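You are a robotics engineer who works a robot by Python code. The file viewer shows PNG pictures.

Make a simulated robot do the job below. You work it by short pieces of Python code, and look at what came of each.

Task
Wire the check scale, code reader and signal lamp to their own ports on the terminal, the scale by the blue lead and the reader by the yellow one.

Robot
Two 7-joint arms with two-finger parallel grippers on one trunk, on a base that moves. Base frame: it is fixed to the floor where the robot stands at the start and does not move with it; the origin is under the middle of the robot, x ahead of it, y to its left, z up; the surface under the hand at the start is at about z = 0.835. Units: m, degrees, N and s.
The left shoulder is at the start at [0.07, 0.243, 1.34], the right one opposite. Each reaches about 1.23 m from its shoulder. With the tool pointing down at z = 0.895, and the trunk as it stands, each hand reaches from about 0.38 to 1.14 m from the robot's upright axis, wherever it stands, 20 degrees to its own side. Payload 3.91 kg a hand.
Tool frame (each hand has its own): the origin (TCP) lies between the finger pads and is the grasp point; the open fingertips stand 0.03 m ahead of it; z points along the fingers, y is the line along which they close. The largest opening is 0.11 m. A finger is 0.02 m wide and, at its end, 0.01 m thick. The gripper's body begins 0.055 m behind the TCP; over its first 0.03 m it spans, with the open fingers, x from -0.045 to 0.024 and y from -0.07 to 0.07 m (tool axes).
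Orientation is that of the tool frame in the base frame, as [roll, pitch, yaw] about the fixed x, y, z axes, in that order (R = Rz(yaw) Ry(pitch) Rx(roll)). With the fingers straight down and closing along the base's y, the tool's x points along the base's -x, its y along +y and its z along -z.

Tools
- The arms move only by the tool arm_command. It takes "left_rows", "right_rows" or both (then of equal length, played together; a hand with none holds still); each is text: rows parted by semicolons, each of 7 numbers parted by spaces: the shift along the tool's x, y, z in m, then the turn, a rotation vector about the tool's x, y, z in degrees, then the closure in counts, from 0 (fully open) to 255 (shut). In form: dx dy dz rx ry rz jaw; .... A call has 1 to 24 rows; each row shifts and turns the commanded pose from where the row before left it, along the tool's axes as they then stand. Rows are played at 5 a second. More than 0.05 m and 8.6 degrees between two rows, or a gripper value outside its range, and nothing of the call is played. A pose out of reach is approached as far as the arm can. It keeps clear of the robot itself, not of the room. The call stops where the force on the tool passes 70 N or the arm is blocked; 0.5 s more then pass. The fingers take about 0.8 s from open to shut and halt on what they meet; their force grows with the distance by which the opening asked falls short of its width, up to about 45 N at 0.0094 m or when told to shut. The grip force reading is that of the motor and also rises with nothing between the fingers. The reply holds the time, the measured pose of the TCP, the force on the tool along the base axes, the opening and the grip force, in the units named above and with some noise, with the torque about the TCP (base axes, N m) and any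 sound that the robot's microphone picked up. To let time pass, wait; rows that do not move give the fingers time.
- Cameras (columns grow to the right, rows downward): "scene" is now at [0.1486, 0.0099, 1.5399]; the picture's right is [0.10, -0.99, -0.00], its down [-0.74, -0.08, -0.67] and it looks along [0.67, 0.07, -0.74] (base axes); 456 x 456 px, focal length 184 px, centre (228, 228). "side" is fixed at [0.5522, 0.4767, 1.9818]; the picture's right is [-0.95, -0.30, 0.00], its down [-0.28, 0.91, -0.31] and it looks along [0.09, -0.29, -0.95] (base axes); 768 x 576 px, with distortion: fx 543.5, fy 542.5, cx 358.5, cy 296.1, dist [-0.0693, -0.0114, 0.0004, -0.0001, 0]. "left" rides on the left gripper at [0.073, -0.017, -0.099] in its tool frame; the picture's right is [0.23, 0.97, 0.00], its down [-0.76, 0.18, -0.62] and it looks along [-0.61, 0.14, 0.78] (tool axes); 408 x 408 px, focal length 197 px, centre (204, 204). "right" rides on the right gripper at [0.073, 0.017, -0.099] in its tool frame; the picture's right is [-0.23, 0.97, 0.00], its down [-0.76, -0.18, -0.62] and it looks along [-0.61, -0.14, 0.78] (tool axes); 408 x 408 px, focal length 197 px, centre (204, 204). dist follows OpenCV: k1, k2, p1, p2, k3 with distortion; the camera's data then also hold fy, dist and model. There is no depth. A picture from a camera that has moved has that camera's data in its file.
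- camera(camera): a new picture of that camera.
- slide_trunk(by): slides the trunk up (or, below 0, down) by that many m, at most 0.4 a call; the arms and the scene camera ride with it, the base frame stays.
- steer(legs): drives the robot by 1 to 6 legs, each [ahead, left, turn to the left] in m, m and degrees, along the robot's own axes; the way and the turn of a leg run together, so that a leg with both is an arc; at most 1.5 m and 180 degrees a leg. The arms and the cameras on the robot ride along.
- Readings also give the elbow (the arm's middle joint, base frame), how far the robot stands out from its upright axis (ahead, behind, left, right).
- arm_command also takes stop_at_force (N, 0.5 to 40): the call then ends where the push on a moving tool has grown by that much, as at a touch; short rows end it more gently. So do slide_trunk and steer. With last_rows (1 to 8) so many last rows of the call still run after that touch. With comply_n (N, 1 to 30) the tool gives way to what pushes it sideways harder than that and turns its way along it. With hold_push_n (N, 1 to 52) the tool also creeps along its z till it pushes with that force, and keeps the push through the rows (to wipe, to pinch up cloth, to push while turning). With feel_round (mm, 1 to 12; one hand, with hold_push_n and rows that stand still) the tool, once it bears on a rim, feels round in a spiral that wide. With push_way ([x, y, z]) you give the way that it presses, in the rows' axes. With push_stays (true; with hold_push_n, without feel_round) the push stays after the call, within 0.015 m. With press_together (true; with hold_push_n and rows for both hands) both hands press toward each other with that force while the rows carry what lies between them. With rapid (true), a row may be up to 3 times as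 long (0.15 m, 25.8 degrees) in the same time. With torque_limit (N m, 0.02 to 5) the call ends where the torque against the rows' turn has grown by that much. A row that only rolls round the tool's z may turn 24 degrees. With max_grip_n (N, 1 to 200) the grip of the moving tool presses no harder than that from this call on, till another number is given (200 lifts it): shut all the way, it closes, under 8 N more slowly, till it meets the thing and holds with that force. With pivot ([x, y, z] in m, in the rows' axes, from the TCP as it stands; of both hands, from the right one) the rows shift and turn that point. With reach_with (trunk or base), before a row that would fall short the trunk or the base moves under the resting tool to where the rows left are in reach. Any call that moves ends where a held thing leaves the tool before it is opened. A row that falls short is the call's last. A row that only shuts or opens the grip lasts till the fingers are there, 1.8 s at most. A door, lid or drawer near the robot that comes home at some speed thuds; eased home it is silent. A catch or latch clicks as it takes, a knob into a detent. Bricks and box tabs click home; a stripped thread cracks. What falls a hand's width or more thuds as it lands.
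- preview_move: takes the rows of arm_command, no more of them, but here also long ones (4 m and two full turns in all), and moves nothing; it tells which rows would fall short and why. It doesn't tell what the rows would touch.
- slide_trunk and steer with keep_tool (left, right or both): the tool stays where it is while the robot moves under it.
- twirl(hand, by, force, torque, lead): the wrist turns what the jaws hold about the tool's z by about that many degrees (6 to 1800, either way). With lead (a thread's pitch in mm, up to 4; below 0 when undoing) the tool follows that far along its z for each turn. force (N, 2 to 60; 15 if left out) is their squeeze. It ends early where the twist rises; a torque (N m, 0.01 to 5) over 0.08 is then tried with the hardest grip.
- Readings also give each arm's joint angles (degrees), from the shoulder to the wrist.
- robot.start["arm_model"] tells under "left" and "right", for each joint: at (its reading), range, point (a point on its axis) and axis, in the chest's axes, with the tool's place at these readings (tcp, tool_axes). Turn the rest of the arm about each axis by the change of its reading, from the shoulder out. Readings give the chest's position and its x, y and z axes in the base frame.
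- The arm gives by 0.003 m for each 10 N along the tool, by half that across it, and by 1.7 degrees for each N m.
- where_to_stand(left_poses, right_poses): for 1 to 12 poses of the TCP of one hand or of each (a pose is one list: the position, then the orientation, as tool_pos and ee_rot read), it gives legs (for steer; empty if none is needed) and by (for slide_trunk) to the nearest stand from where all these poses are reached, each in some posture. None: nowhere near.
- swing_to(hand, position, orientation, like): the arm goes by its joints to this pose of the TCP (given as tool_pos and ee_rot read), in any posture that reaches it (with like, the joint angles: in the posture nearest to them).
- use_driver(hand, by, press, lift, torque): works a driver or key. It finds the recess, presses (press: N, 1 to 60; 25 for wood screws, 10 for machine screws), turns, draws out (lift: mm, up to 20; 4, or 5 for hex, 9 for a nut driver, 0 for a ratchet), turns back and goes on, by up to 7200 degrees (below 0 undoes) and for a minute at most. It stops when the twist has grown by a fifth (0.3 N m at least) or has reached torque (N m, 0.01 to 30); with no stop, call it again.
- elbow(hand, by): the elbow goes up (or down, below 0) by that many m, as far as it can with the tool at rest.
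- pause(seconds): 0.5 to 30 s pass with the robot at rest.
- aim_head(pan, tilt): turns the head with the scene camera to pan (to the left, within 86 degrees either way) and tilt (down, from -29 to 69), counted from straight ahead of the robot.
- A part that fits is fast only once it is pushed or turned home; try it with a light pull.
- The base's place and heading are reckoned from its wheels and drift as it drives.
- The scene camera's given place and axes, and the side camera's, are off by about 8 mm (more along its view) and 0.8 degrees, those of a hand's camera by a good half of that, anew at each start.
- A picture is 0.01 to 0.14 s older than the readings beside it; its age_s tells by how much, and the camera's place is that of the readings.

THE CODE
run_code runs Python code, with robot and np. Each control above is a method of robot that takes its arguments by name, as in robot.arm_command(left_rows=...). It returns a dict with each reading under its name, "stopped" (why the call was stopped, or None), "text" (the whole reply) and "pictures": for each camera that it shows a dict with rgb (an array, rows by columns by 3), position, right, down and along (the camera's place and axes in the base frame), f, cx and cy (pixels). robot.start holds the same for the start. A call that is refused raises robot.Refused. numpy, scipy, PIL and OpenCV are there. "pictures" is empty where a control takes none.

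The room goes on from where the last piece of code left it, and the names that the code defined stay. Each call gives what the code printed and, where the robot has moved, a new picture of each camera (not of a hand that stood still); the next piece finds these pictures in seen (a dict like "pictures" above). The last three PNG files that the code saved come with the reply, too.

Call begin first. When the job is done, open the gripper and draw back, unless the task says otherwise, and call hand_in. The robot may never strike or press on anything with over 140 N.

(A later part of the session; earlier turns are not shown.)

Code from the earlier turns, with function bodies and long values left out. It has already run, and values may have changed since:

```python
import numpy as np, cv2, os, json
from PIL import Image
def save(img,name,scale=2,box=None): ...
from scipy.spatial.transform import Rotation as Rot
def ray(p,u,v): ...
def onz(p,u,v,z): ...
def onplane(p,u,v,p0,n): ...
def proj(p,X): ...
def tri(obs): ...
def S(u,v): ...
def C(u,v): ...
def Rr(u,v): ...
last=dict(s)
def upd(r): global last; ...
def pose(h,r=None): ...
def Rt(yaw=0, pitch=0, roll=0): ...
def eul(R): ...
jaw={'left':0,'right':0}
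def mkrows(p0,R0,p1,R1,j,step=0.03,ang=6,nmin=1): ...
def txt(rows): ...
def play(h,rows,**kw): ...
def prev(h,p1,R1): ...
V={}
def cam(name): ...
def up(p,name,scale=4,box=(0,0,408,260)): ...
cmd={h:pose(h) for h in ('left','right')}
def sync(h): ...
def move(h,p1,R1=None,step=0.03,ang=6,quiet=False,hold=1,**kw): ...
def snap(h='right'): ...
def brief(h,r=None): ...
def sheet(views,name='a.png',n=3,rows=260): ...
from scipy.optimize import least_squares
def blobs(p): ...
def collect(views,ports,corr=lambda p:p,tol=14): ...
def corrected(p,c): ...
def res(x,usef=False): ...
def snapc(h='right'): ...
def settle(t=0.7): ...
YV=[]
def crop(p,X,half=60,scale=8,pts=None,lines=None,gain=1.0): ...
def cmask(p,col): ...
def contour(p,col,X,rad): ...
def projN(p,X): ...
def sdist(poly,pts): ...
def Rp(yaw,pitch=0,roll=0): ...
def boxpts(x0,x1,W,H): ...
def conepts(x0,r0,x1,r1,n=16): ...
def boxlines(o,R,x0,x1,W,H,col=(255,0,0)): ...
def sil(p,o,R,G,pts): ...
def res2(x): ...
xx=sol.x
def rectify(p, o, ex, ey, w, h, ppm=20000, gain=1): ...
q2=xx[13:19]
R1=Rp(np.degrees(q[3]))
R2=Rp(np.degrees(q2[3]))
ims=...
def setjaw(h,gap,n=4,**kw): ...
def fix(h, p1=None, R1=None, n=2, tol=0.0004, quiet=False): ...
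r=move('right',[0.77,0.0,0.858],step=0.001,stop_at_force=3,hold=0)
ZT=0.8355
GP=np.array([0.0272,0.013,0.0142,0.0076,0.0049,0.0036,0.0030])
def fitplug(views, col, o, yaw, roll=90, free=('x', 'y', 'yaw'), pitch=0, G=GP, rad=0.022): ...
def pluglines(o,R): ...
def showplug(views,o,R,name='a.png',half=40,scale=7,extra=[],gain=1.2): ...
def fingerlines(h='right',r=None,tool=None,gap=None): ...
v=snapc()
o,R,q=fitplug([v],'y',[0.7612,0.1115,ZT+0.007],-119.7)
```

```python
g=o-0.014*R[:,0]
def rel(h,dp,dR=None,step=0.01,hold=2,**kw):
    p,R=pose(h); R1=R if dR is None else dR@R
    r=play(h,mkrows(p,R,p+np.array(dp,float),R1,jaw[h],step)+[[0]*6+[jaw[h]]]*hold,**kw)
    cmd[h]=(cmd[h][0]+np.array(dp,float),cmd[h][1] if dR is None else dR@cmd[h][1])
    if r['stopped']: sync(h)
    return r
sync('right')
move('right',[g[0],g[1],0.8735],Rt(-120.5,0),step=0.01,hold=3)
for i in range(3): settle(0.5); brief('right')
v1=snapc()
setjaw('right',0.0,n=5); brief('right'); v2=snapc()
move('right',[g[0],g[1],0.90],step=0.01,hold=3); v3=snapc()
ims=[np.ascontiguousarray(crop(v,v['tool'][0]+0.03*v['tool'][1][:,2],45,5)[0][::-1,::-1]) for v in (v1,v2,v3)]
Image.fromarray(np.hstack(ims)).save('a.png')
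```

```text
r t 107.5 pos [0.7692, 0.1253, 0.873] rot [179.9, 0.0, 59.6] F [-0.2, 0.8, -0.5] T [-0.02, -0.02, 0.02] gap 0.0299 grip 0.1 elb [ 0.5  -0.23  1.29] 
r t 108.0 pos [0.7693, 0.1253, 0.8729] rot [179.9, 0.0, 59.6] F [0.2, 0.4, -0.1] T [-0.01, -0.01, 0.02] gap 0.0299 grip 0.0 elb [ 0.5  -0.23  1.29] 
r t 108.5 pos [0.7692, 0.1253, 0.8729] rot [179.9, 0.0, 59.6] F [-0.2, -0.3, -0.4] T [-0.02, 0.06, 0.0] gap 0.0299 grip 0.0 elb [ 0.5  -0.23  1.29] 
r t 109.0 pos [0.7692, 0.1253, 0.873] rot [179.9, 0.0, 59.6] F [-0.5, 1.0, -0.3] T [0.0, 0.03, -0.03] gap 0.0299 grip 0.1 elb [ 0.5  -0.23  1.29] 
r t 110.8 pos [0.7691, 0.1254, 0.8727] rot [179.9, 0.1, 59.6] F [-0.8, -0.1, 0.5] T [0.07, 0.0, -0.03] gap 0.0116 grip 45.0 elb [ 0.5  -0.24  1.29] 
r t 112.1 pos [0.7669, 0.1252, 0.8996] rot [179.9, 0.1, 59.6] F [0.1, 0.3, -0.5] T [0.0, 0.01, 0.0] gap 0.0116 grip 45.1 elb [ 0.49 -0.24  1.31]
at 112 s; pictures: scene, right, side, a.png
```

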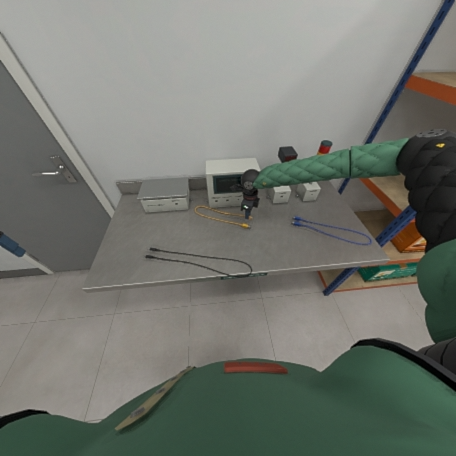

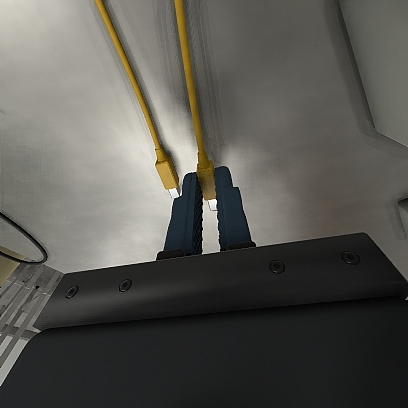

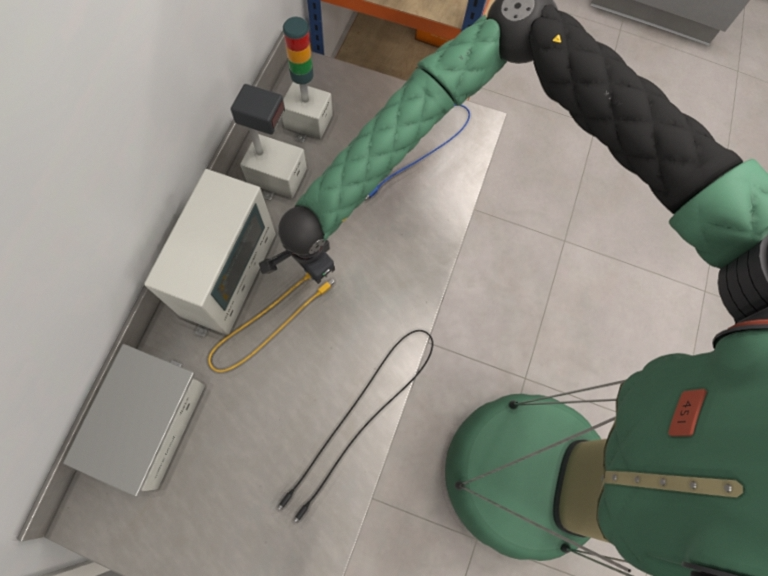

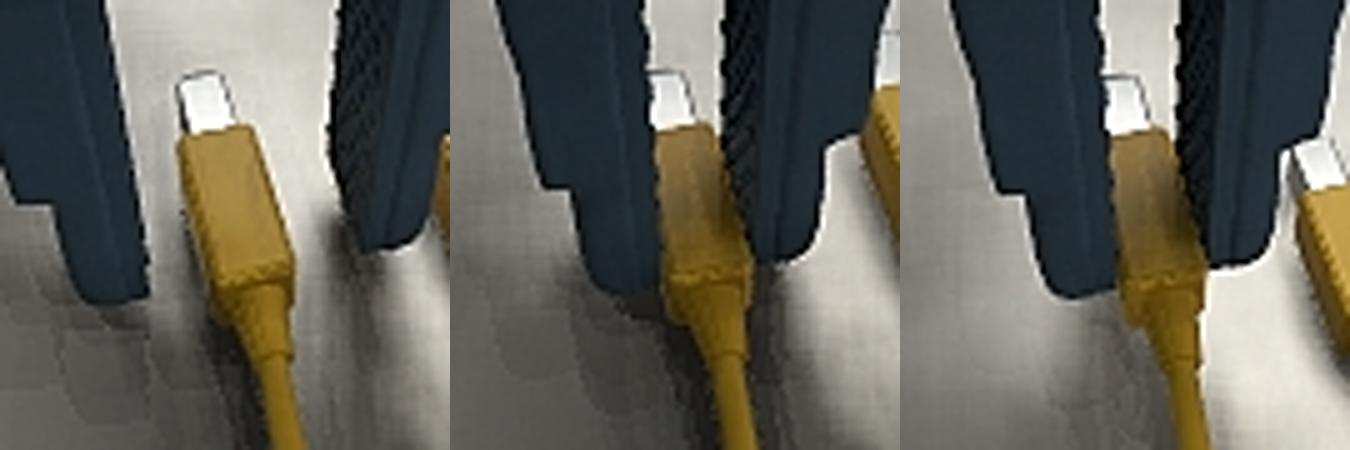

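```python
move('right',[0.76,0.06,0.91],Rt(-70,0),hold=1); a=cam('side')
move('right',[0.78,0.04,0.91],Rt(-3.5,0),hold=3); b=cam('side')
print(last['right_joint angles'])
Image.fromarray(cv2.resize(np.hstack([a['rgb'][130:430,140:440],b['rgb'][130:430,140:440]]),None,fx=2,fy=2,interpolation=cv2.INTER_CUBIC)).save('a.png')
prev('right',[0.78,0.02,0.875],Rt(-3.5,0,50))
```

```text
r t 114.5 pos [0.7615, 0.0592, 0.9103] rot [-179.8, 0.2, 110.0] F [-0.6, 0.0, -0.6] T [0.02, 0.01, -0.02] gap 0.0116 grip 45.1 elb [ 0.46 -0.29  1.32] 
r t 117.6 pos [0.7804, 0.0391, 0.911] rot [-179.9, 0.0, 176.2] F [0.4, -0.2, -0.8] T [-0.01, 0.02, -0.03] gap 0.0116 grip 45.3 elb [ 0.46 -0.28  1.33] 
[88.6, 47.9, -115.2, 96.8, -94.5, 63.8, -125.8]
every row is in reach
at 118 s; pictures: scene, right, side, a.png
```

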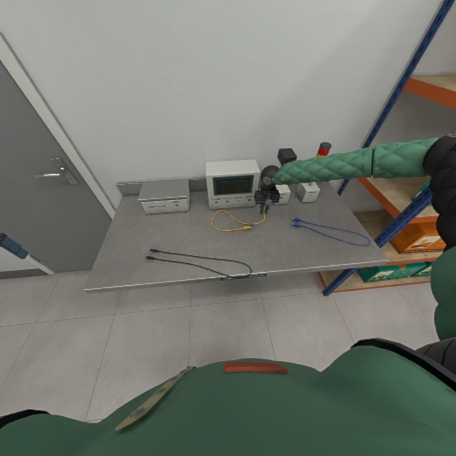

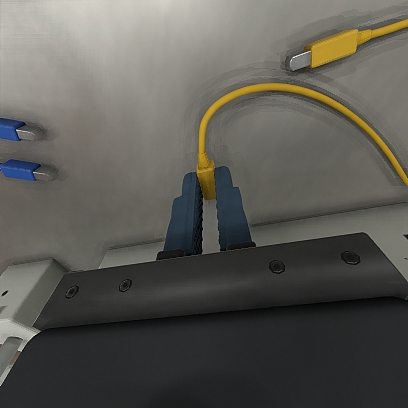

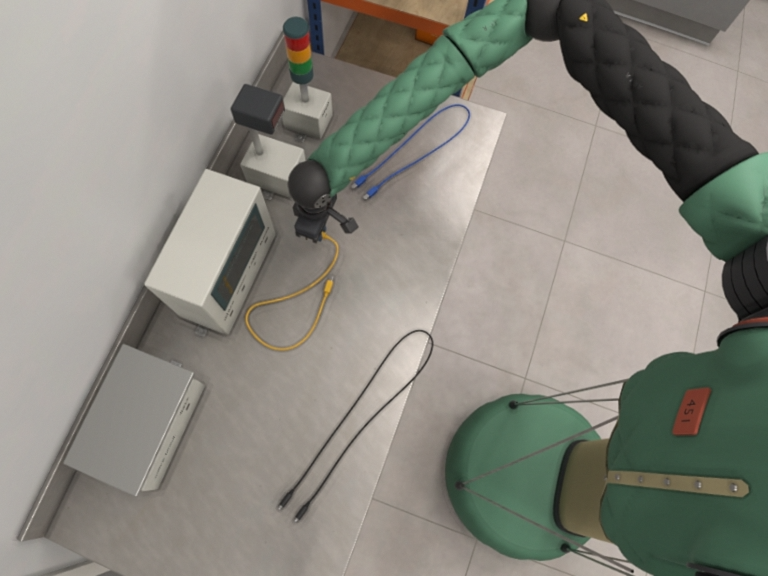

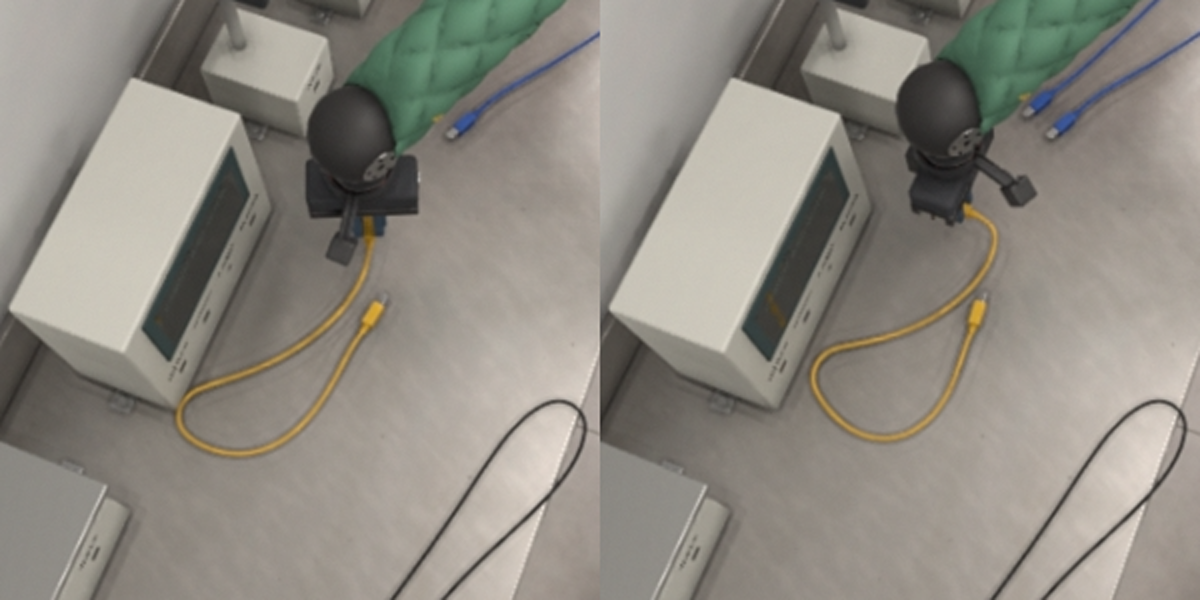

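```python
def movept(h,X,R1,off,step=0.03,ang=6,hold=2,quiet=False,**kw):
    # move so that the point 'off' (tool frame) goes straight to X while turning to R1
    p0,R0=cmd[h]; off=np.array(off,float); X=np.array(X,float); X0=p0+R0@off
    rv=Rot.from_matrix(R0.T@R1).as_rotvec()
    n=int(max(1,np.ceil(np.linalg.norm(X-X0)/step),np.ceil(np.degrees(np.linalg.norm(rv))/ang)))
    rows=[];p,R=p0,R0
    for i in range(1,n+1):
        Rn=R0@Rot.from_rotvec(rv*i/n).as_matrix(); pn=X0+(X-X0)*i/n-Rn@off
        rows.append(list(R.T@(pn-p))+list(np.degrees(rv/n))+[jaw[h]]); p,R=pn,Rn
    r=play(h,rows+[[0]*6+[jaw[h]]]*hold,**kw)
    if r['stopped']: sync(h)
    else: cmd[h]=(p,R)
    if not quiet: brief(h)
    return r
off=[0,0,0.0305]
movept('right',[0.755,0.03,0.875],Rt(-75,0),off)
prev('right',np.array([0.755,0.03,0.87])-Rt(-75,0,55)@off,Rt(-75,0,55))
movept('right',[0.755,0.03,0.87],Rt(-75,0,55),off); print(last['right_joint angles'])
```

```text
r t 120.5 pos [0.7556, 0.0285, 0.9059] rot [-179.8, 0.1, 105.1] F [-0.6, 0.4, 0.6] T [-0.03, 0.0, 0.02] gap 0.0116 grip 45.2 elb [ 0.44 -0.3   1.32] 
every row is in reach
r t 124.5 pos [0.7312, 0.0221, 0.8892] rot [125.1, 0.0, 104.9] F [-0.4, -0.7, -0.3] T [0.04, 0.02, 0.03] gap 0.0116 grip 44.7 elb [ 0.19 -0.34  1.04] 
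[16.0, 54.8, -39.7, 114.5, -163.7, 41.8, -45.7]
at 124 s; pictures: scene, right, side
```

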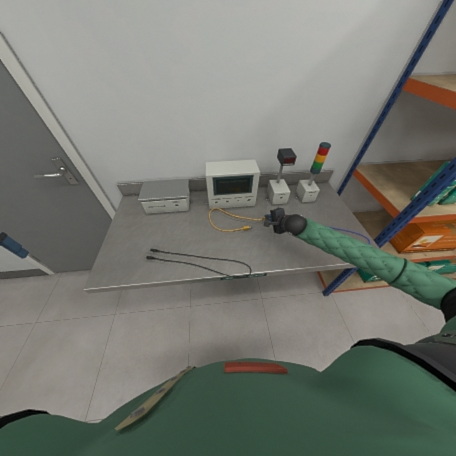

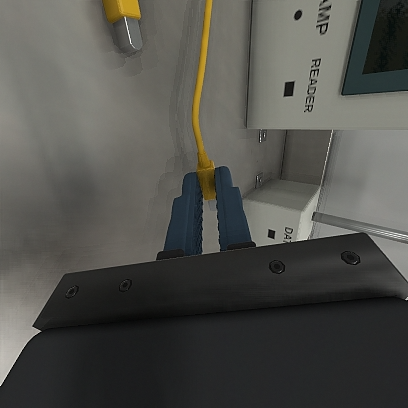

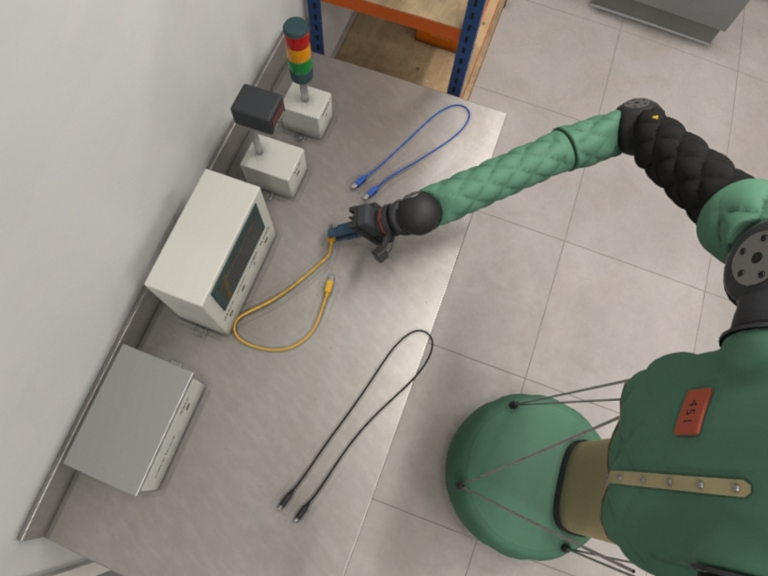

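```python
movept('right',[0.755,0.03,0.857],Rt(-75,0,55),off,step=0.005)
r=movept('right',[0.755,0.03,0.843],Rt(-75,0,55),off,step=0.001,stop_at_force=3,hold=0)
settle(); brief('right'); p,R=pose('right'); print('plug centre',p+R@off)
v=snapc(); ims=[np.ascontiguousarray(crop(v,p+R@off,50,8,gain=1.3)[0][::-1,::-1])]
Image.fromarray(np.hstack(ims)).save('a.png')
```

```text
r t 125.6 pos [0.7313, 0.0222, 0.8751] rot [125.1, 0.0, 104.9] F [0.9, 0.7, -0.4] T [-0.02, -0.03, -0.03] gap 0.0116 grip 45.0 elb [ 0.18 -0.33  1.03] 
STOPPED stopped in row 13 (right hand): the force on the tool changed by as much as was asked; the commanded pose now lies on the row's line, as far along as the tool got
r t 128.7 pos [0.7315, 0.0222, 0.8654] rot [125.1, 0.0, 104.9] F [-0.6, 0.5, 0.2] T [0.04, -0.01, 0.02] gap 0.0116 grip 44.7 elb [ 0.18 -0.32  1.02] stop stopped in row 13 (right hand): the force on the tool changed by as much as was asked; the commanded pose now lies on the row's line, as far along as the tool got
r t 129.4 pos [0.7314, 0.0222, 0.8654] rot [125.1, 0.0, 104.9] F [0.4, -0.3, -0.2] T [-0.03, -0.03, -0.05] gap 0.0116 grip 45.3 elb [ 0.18 -0.32  1.02] 
plug centre [0.7555 0.0286 0.8479]
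at 129 s; pictures: scene, right, side, a.png
```

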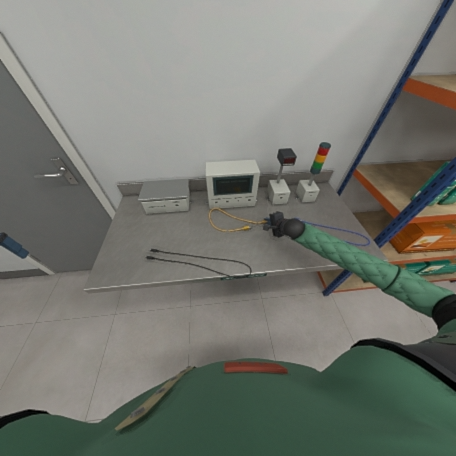

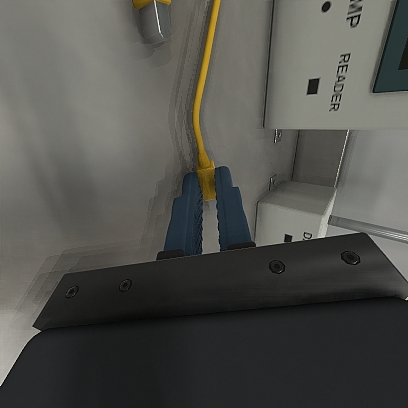

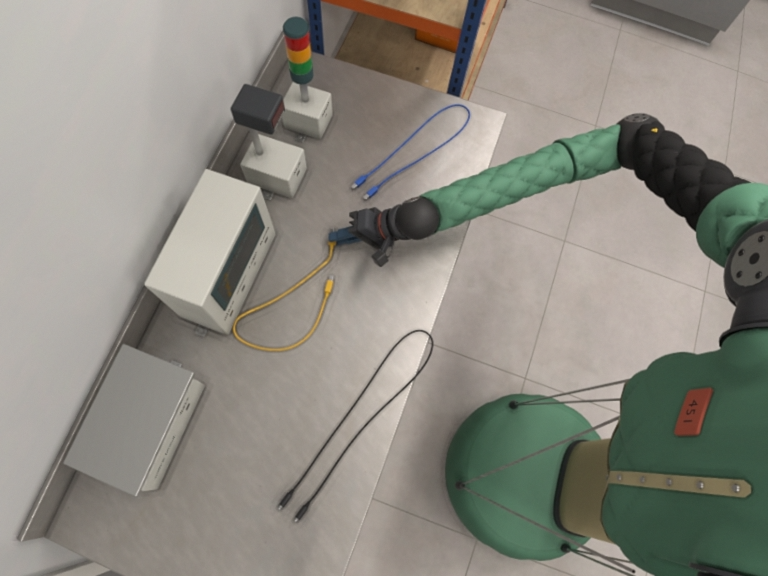

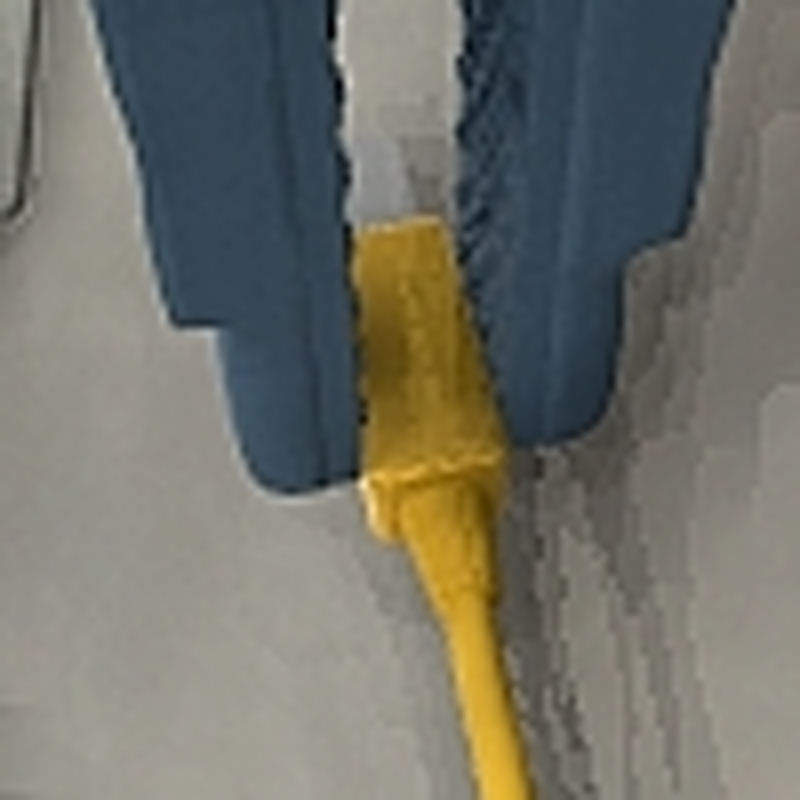

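```python
def tool_rows(h,rows,**kw):
    p,R=cmd[h]
    r=play(h,rows,**kw)
    for w in rows:
        p=p+R@np.array(w[:3]); R=R@Rot.from_rotvec(np.radians(w[3:6])).as_matrix()
    cmd[h]=(p,R); jaw[h]=int(rows[-1][6])
    if r['stopped']: sync(h)
    return r
def J(gap): return int(round(np.clip(255*(1-gap/0.11),0,255)))
def strip(views,X,name='a.png',half=45,scale=5,gain=1.3,n=3):
    ims=[np.ascontiguousarray(crop(v,X,half,scale,gain=gain)[0][::-1,::-1]) for v in views]
    while len(ims)%n and len(ims)>n: ims.append(ims[0]*0)
    Image.fromarray(np.vstack([np.hstack(ims[i:i+n]) for i in range(0,len(ims),n)])).save(name)
X=p+R@off
tool_rows('right',[[0,0.002,0,0,0,0,255]]+[[0,0,0,0,0,0,J(0.016)]]*4); brief('right'); v1=snapc()
back=-R[:,2].copy(); back[2]=0; back/=np.linalg.norm(back)
rel('right',back*0.005+[0,0,0.0005],step=0.003); v2=snapc()
rel('right',back*0.012+[0,0,0.004],step=0.003); brief('right'); v3=snapc()
strip([v1,v2,v3],X)
```

```text
r t 130.7 pos [0.7316, 0.0215, 0.8677] rot [125.0, 0.1, 104.9] F [-0.8, -0.8, -0.2] T [0.0, 0.02, -0.02] gap 0.0158 grip 0.0 elb [ 0.18 -0.32  1.02] 
r t 133.1 pos [0.7159, 0.0186, 0.8712] rot [124.9, 0.0, 105.0] F [0.2, 0.0, 0.1] T [0.03, 0.0, 0.0] gap 0.0158 grip 0.1 elb [ 0.16 -0.32  1.02]
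at 133 s; pictures: scene, right, side, a.png
```

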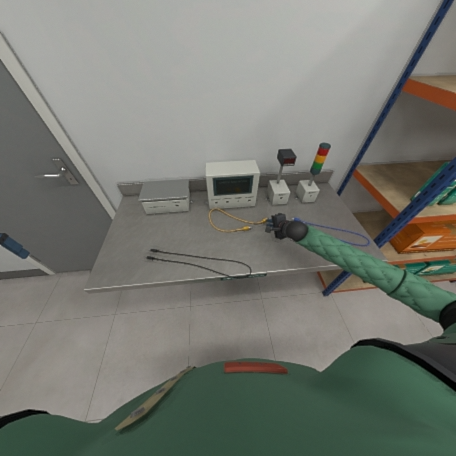

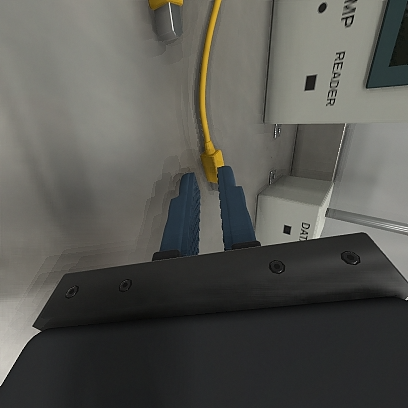

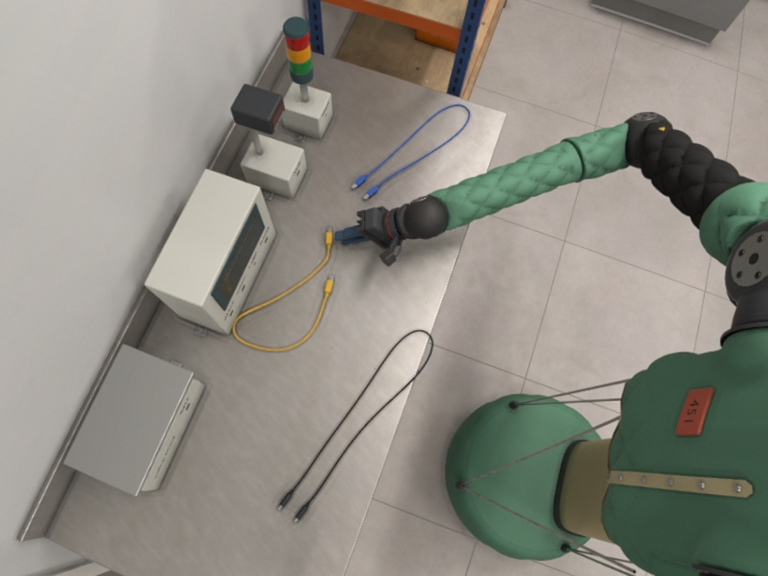

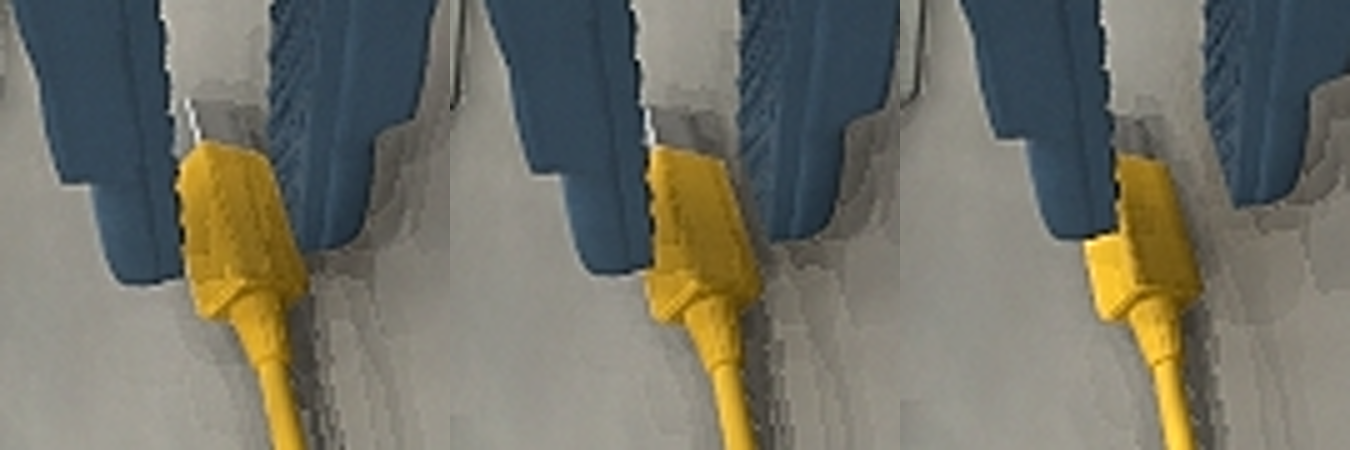

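```python
sync('right')
move('right',cmd['right'][0]+[0,0,0.04],hold=0)
setjaw('right',0.045,n=2)
move('right',[0.755,0.02,0.905],Rt(-75,0),hold=3); settle(); print(last['right_joint angles'])
v=snapc(); o,R,q=fitplug([v],'y',[0.762,0.016,ZT+0.007],-75)
showplug([v],o,R,half=60,extra=fingerlines())
```

```text
r t 133.9 pos [0.717, 0.0166, 0.9112] rot [124.9, 0.0, 105.0] F [-0.3, 0.6, 0.7] T [0.02, 0.01, -0.01] gap 0.0158 grip 0.1 elb [ 0.17 -0.34  1.04] 
r t 137.6 pos [0.7551, 0.0196, 0.9052] rot [-179.8, 0.1, 105.1] F [-1.0, -0.3, 0.2] T [0.0, 0.0, -0.01] gap 0.0446 grip 0.0 elb [ 0.34 -0.28  1.06] 
[40.6, 46.4, -48.6, 100.0, -121.2, 96.2, -65.1]
plug [0.7662 0.0152 0.8425] ypr [-72.6   0.   90. ] res 0.21 132
at 138 s; pictures: scene, right, side, a.png
```

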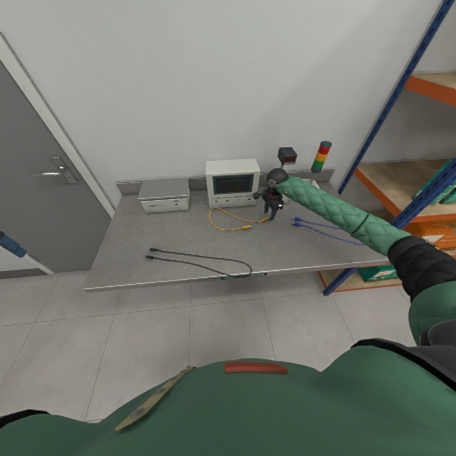

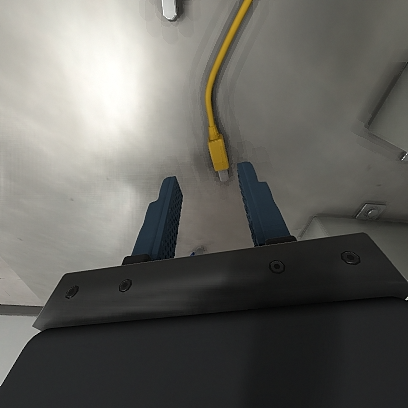

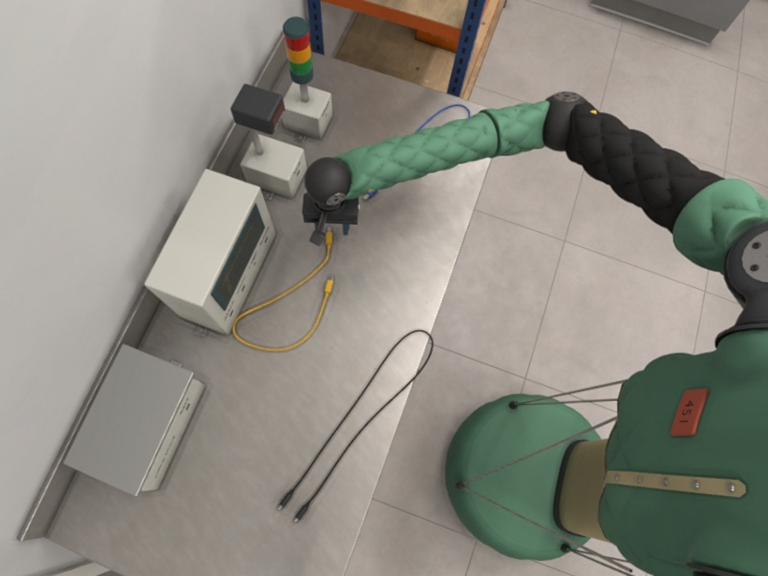

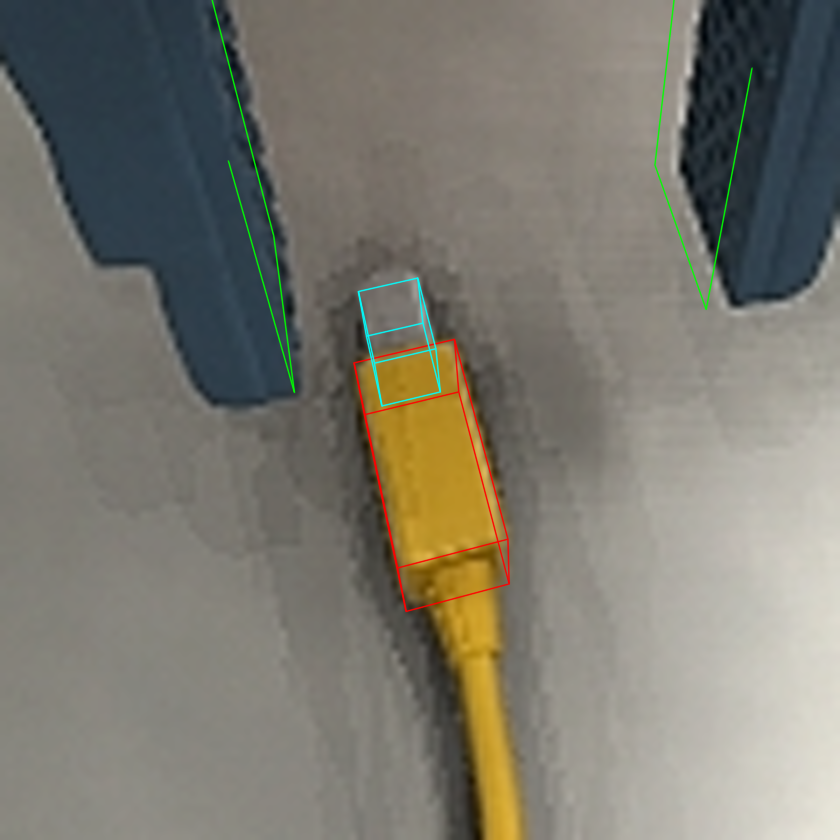

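```python
def goto(h,p1,R1,step=0.02,tol=0.0007,n=2,quiet=False):
    sync(h); move(h,p1,R1,step=step,hold=3,quiet=True)
    if last['stopped']: brief(h); return False
    p1=np.array(p1,float)
    for i in range(n):
        p,R=pose(h); e=p1-p
        if np.linalg.norm(e)<tol: break
        play(h,[list(R.T@e*0.8)+[0,0,0,jaw[h]]]+[[0]*6+[jaw[h]]]*3)
    sync(h)
    if not quiet: brief(h)
    return True
YB=0.0012
def tip_over(o,yaw,side=1,h0=0.0095,back=0.013):
    # side=+1: left finger pushes to the right
    Rg=Rt(yaw,0); u=Rp(yaw)[:,0]; l=Rp(yaw)[:,1]
    c=o-back*u+YB*l; gap=last['right_finger_gap']
    p=c+side*l*(0.0065+0.0015-gap/2); p[2]=0.866+h0
    if not goto('right',p+[0,0,0.012],Rg,quiet=True): return
    if not goto('right',p,Rg): return
    X=c.copy(); X[2]=0.843; vs=[snapc()]
    path=[(0.0015,0),(0.003,0.0018),(0.005,0.0038),(0.0075,0.0055),(0.010,0.0066),(0.0125,0.0072),(0.015,0.0074),(0.017,0.0074)]
    a=(0,0); rows=[]
    for b in path:
        rows+=[[0,-side*(b[0]-a[0])/2,-(b[1]-a[1])/2,0,0,0,jaw['right']]]*2; a=b
    for part in (rows[:6],rows[6:10],rows[10:]):
        tool_rows('right',part+[[0]*6+[jaw['right']]]); brief('right'); vs.append(snapc())
    rel('right',[0,0,0.02]); settle(); vs.append(snapc())
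    strip(vs,X,half=35,scale=6)
    return vs
vs=tip_over(o,q['yaw'])
```

```text
r t 143.6 pos [0.7508, 0.0247, 0.8757] rot [179.9, 0.4, 107.5] F [0.9, 0.6, -0.7] T [-0.01, 0.0, 0.01] gap 0.0446 grip 0.0 elb [ 0.34 -0.27  1.05] 
r t 145.2 pos [0.7454, 0.0222, 0.8786] rot [179.9, 0.4, 107.5] F [-0.4, 0.3, 0.2] T [0.0, 0.0, -0.02] gap 0.0446 grip 0.0 elb [ 0.34 -0.28  1.06] 
r t 146.3 pos [0.7401, 0.0218, 0.8817] rot [179.9, 0.4, 107.5] F [-0.4, 0.5, -0.4] T [0.0, 0.0, 0.02] gap 0.0446 grip 0.1 elb [ 0.33 -0.29  1.06] 
r t 147.8 pos [0.7335, 0.0182, 0.8828] rot [179.9, 0.4, 107.5] F [0.1, -0.7, 0.2] T [-0.05, 0.01, 0.02] gap 0.0446 grip 0.1 elb [ 0.33 -0.29  1.06]
at 150 s; pictures: scene, right, side, a.png
```

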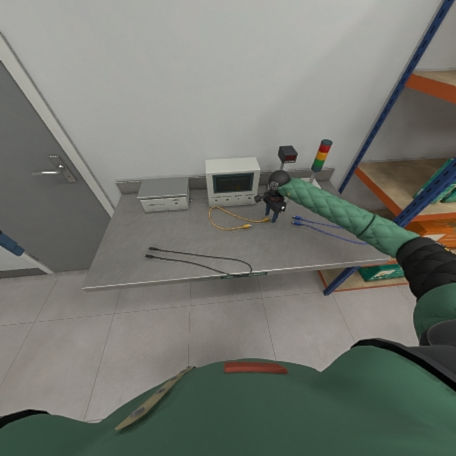

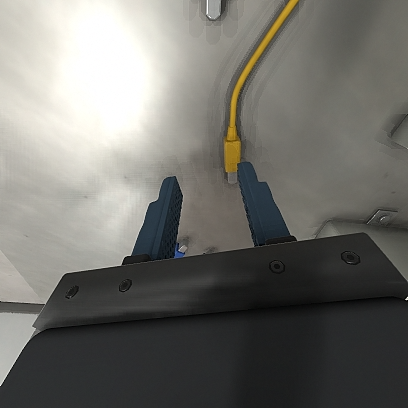

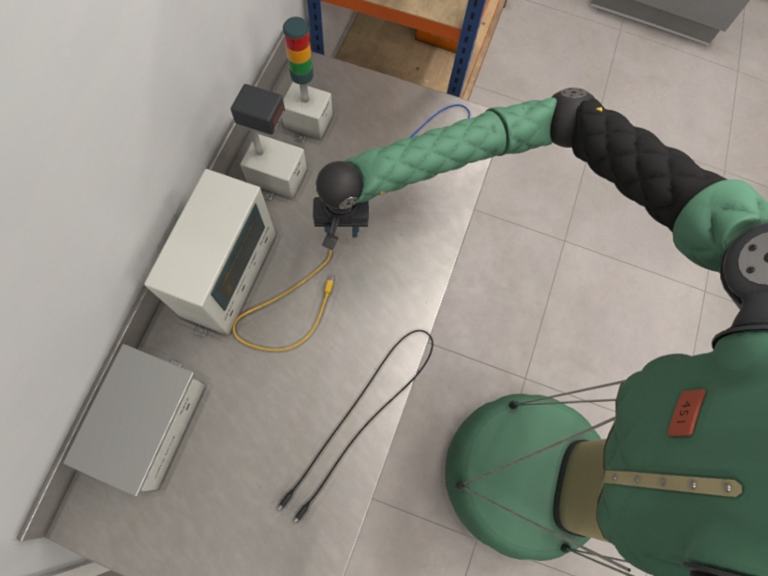

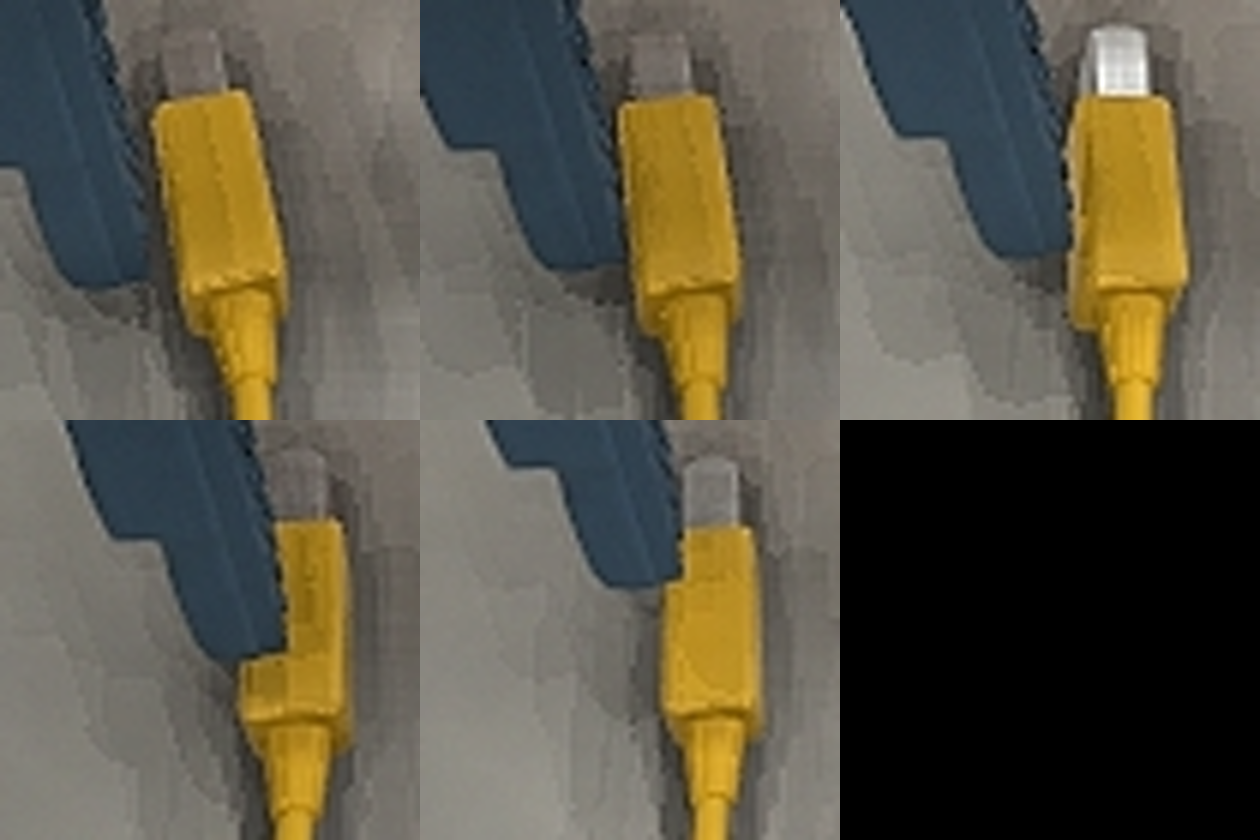

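```python
def look_plug(col,o,yaw,roll=90,z=0.90,gap=0.035,ahead=0.0,show=True):
    if abs(last['right_finger_gap']-gap)>0.004: setjaw('right',gap,n=3)
    u=Rp(yaw)[:,0]; p=np.array(o)+ahead*u; p[2]=z
    goto('right',p,Rt(yaw,0),n=0); settle()
    v=snapc(); o,R,q=fitplug([v],col,[o[0],o[1],ZT+(0.007 if roll==90 else 0.0065)],yaw,roll=roll)
    if show: showplug([v],o,R,half=50,scale=6,extra=fingerlines())
    return o,R,q,v
o,R,q,v=look_plug('y',[0.761,0.013,0],-82,ahead=0.005)
def grab_tip(o,yaw,d=0.002):
    u=Rp(yaw)[:,0]; l=Rp(yaw)[:,1]
    p=o+0.012*u+YB*l; p[2]=0.866+0.0071+d
    goto('right',p+[0,0,0.008],Rt(yaw,0),n=1,quiet=True)
    goto('right',p,Rt(yaw,0),tol=0.0005,n=3); v1=snapc()
    setjaw('right',0,n=6,max_grip_n=25); brief('right'); v2=snapc()
    zg=last['right_tool_pos'][2]
    rel('right',[0,0,0.02]); v3=snapc()
    print('d',zg-0.866-0.0071)
    return [v1,v2,v3],zg-0.866-0.0071
vs,d=grab_tip(o,q['yaw'])
Image.fromarray(np.hstack([np.ascontiguousarray(crop(v,v['tool'][0]+v['tool'][1]@[0.012,0,0.03],40,5)[0][::-1,::-1]) for v in vs])).save('b.png')
```

```text
r t 151.9 pos [0.76, 0.0097, 0.9018] rot [179.9, -0.2, 98.4] F [-0.2, -0.1, 0.1] T [0.01, 0.01, -0.02] gap 0.0346 grip 0.1 elb [ 0.35 -0.28  1.06] 
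plug [0.7534 0.0127 0.8425] ypr [-81.7   0.   90. ] res 0.66 135
r t 158.2 pos [0.7561, 0.0014, 0.8744] rot [-179.8, 0.5, 97.9] F [0.0, 0.3, -1.0] T [0.01, 0.03, 0.02] gap 0.0346 grip 0.0 elb [ 0.34 -0.28  1.05] 
r t 160.8 pos [0.7566, 0.001, 0.8757] rot [-179.5, 0.3, 97.9] F [-0.2, 0.5, -0.4] T [0.02, 0.02, 0.0] gap 0.0069 grip 38.4 elb [ 0.34 -0.28  1.05] 
d 0.0026000000000000415
at 162 s; pictures: scene, right, side, a.png, b.png
```

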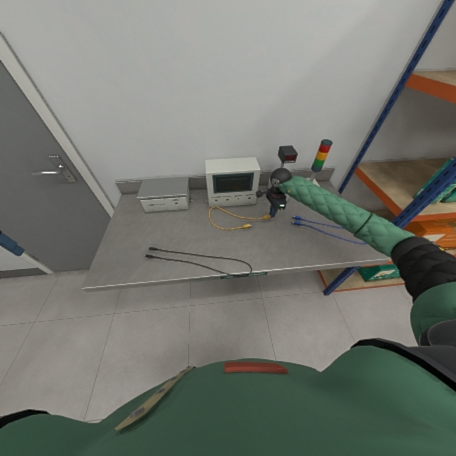

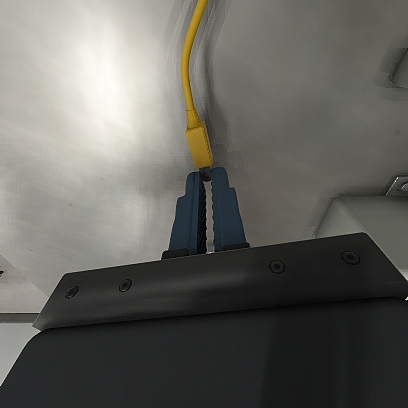

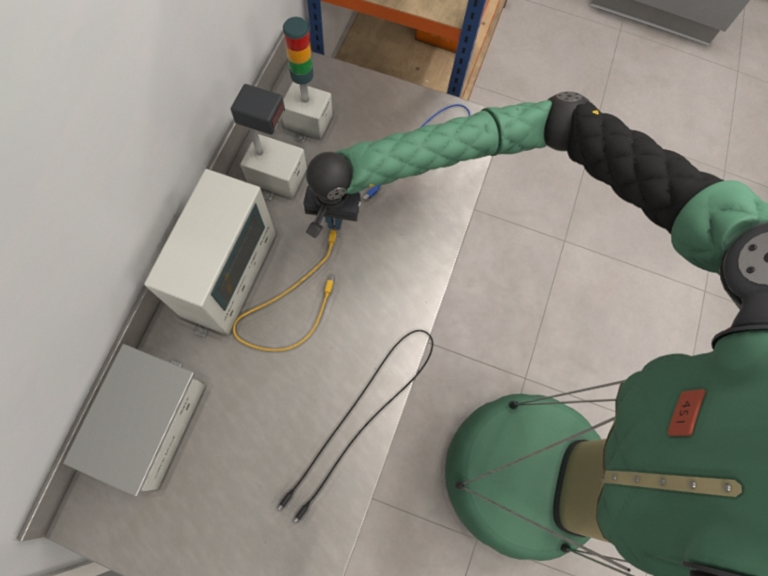

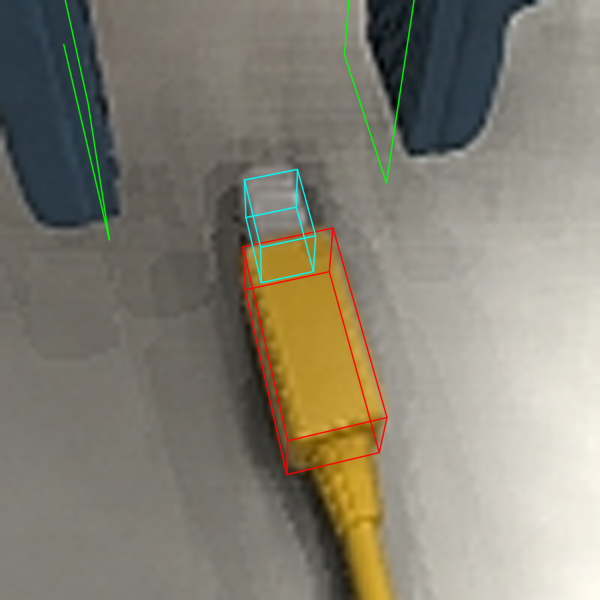

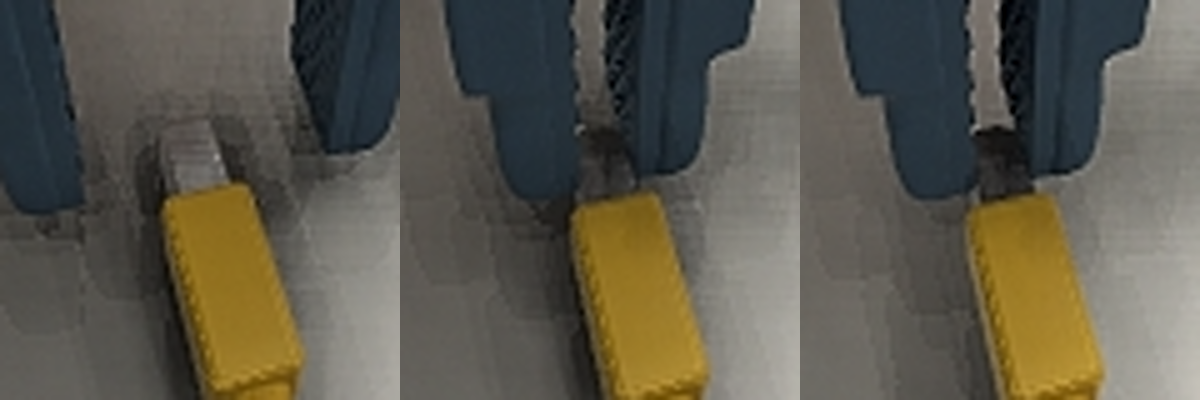

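```python
def lay_down(X,yaw,d,roll=54,n=5):
    off=np.array([0.012,0,0.03+d]); X=np.array(X,float); sg=np.sign(roll)
    sync('right')
    X[2]=ZT+0.03; r=movept('right',X,Rt(yaw,0,roll),off)
    if r['stopped']: return
    X[2]=ZT+0.016; movept('right',X,Rt(yaw,0,roll),off,step=0.005,quiet=True)
    X[2]=ZT+0.004; r=movept('right',X,Rt(yaw,0,roll),off,step=0.001,stop_at_force=2.5,hold=0,quiet=True)
    settle(); brief('right'); p,R=pose('right'); Xc=p+R@off; print('axis height',Xc[2]-ZT, last['right_joint angles'])
    return Xc,snapc()
Xc,v0=lay_down([0.755,0.012,0],-80,d)
strip([v0],Xc,half=45,scale=8)
```

```text
r t 164.6 pos [0.732, -0.0035, 0.8849] rot [125.7, 0.2, 100.2] F [0.6, -1.0, -0.7] T [-0.05, -0.01, -0.03] gap 0.0069 grip 39.0 elb [ 0.18 -0.33  1.02] 
STOPPED stopped in row 10 (right hand): the force on the tool changed by as much as was asked; the commanded pose now lies on the row's line, as far along as the tool got
r t 168.9 pos [0.732, -0.0039, 0.8636] rot [125.6, -0.1, 100.1] F [1.4, 0.2, -0.3] T [0.0, -0.04, -0.02] gap 0.0068 grip 39.2 elb [ 0.16 -0.31  0.99] 
axis height 0.009143764017197742 [8.9, 50.6, -30.0, 113.5, -164.3, 44.4, -49.7]
at 169 s; pictures: scene, right, side, a.png
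```

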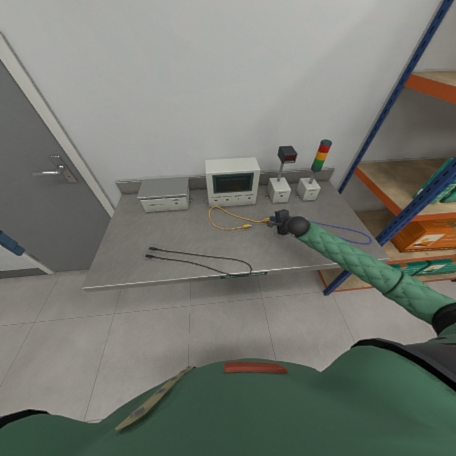

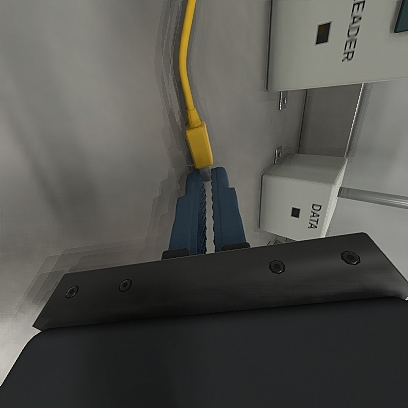

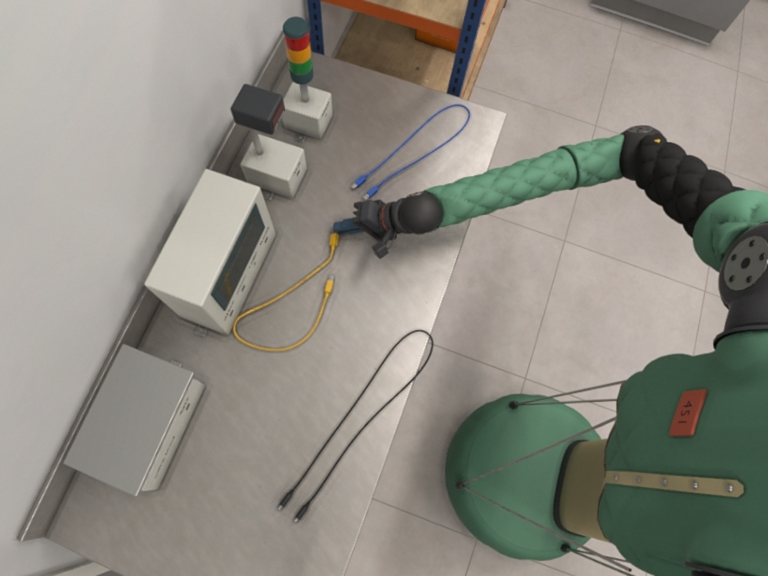

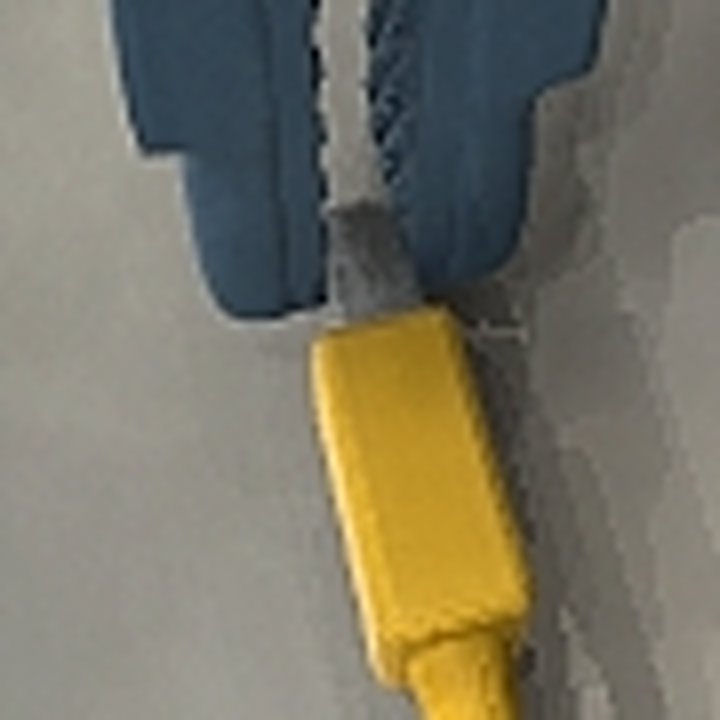

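```python
def let_go(Xc,sg=1):
    p,R=pose('right')
    tool_rows('right',[[0,sg*0.0015,0,0,0,0,J(0.0115)]]+[[0,0,0,0,0,0,J(0.0115)]]*4); brief('right'); v1=snapc()
    back=-R[:,2].copy(); back[2]=0; back/=np.linalg.norm(back)
    rel('right',back*0.004-R[:,0]*0.004+[0,0,0.0005],step=0.002); v2=snapc()
    rel('right',back*0.008-R[:,0]*0.012+[0,0,0.002],step=0.003); v3=snapc()
    rel('right',[0,0,0.04],hold=0)
    strip([v1,v2,v3],Xc+0.015*R[:,0],half=40)
let_go(Xc)
```

```text
r t 169.9 pos [0.7304, -0.005, 0.8664] rot [125.6, -0.1, 100.1] F [1.1, 0.5, 2.4] T [0.04, -0.04, 0.0] gap 0.0117 grip 0.1 elb [ 0.16 -0.31  0.99]
at 174 s; pictures: scene, right, side, a.png
```

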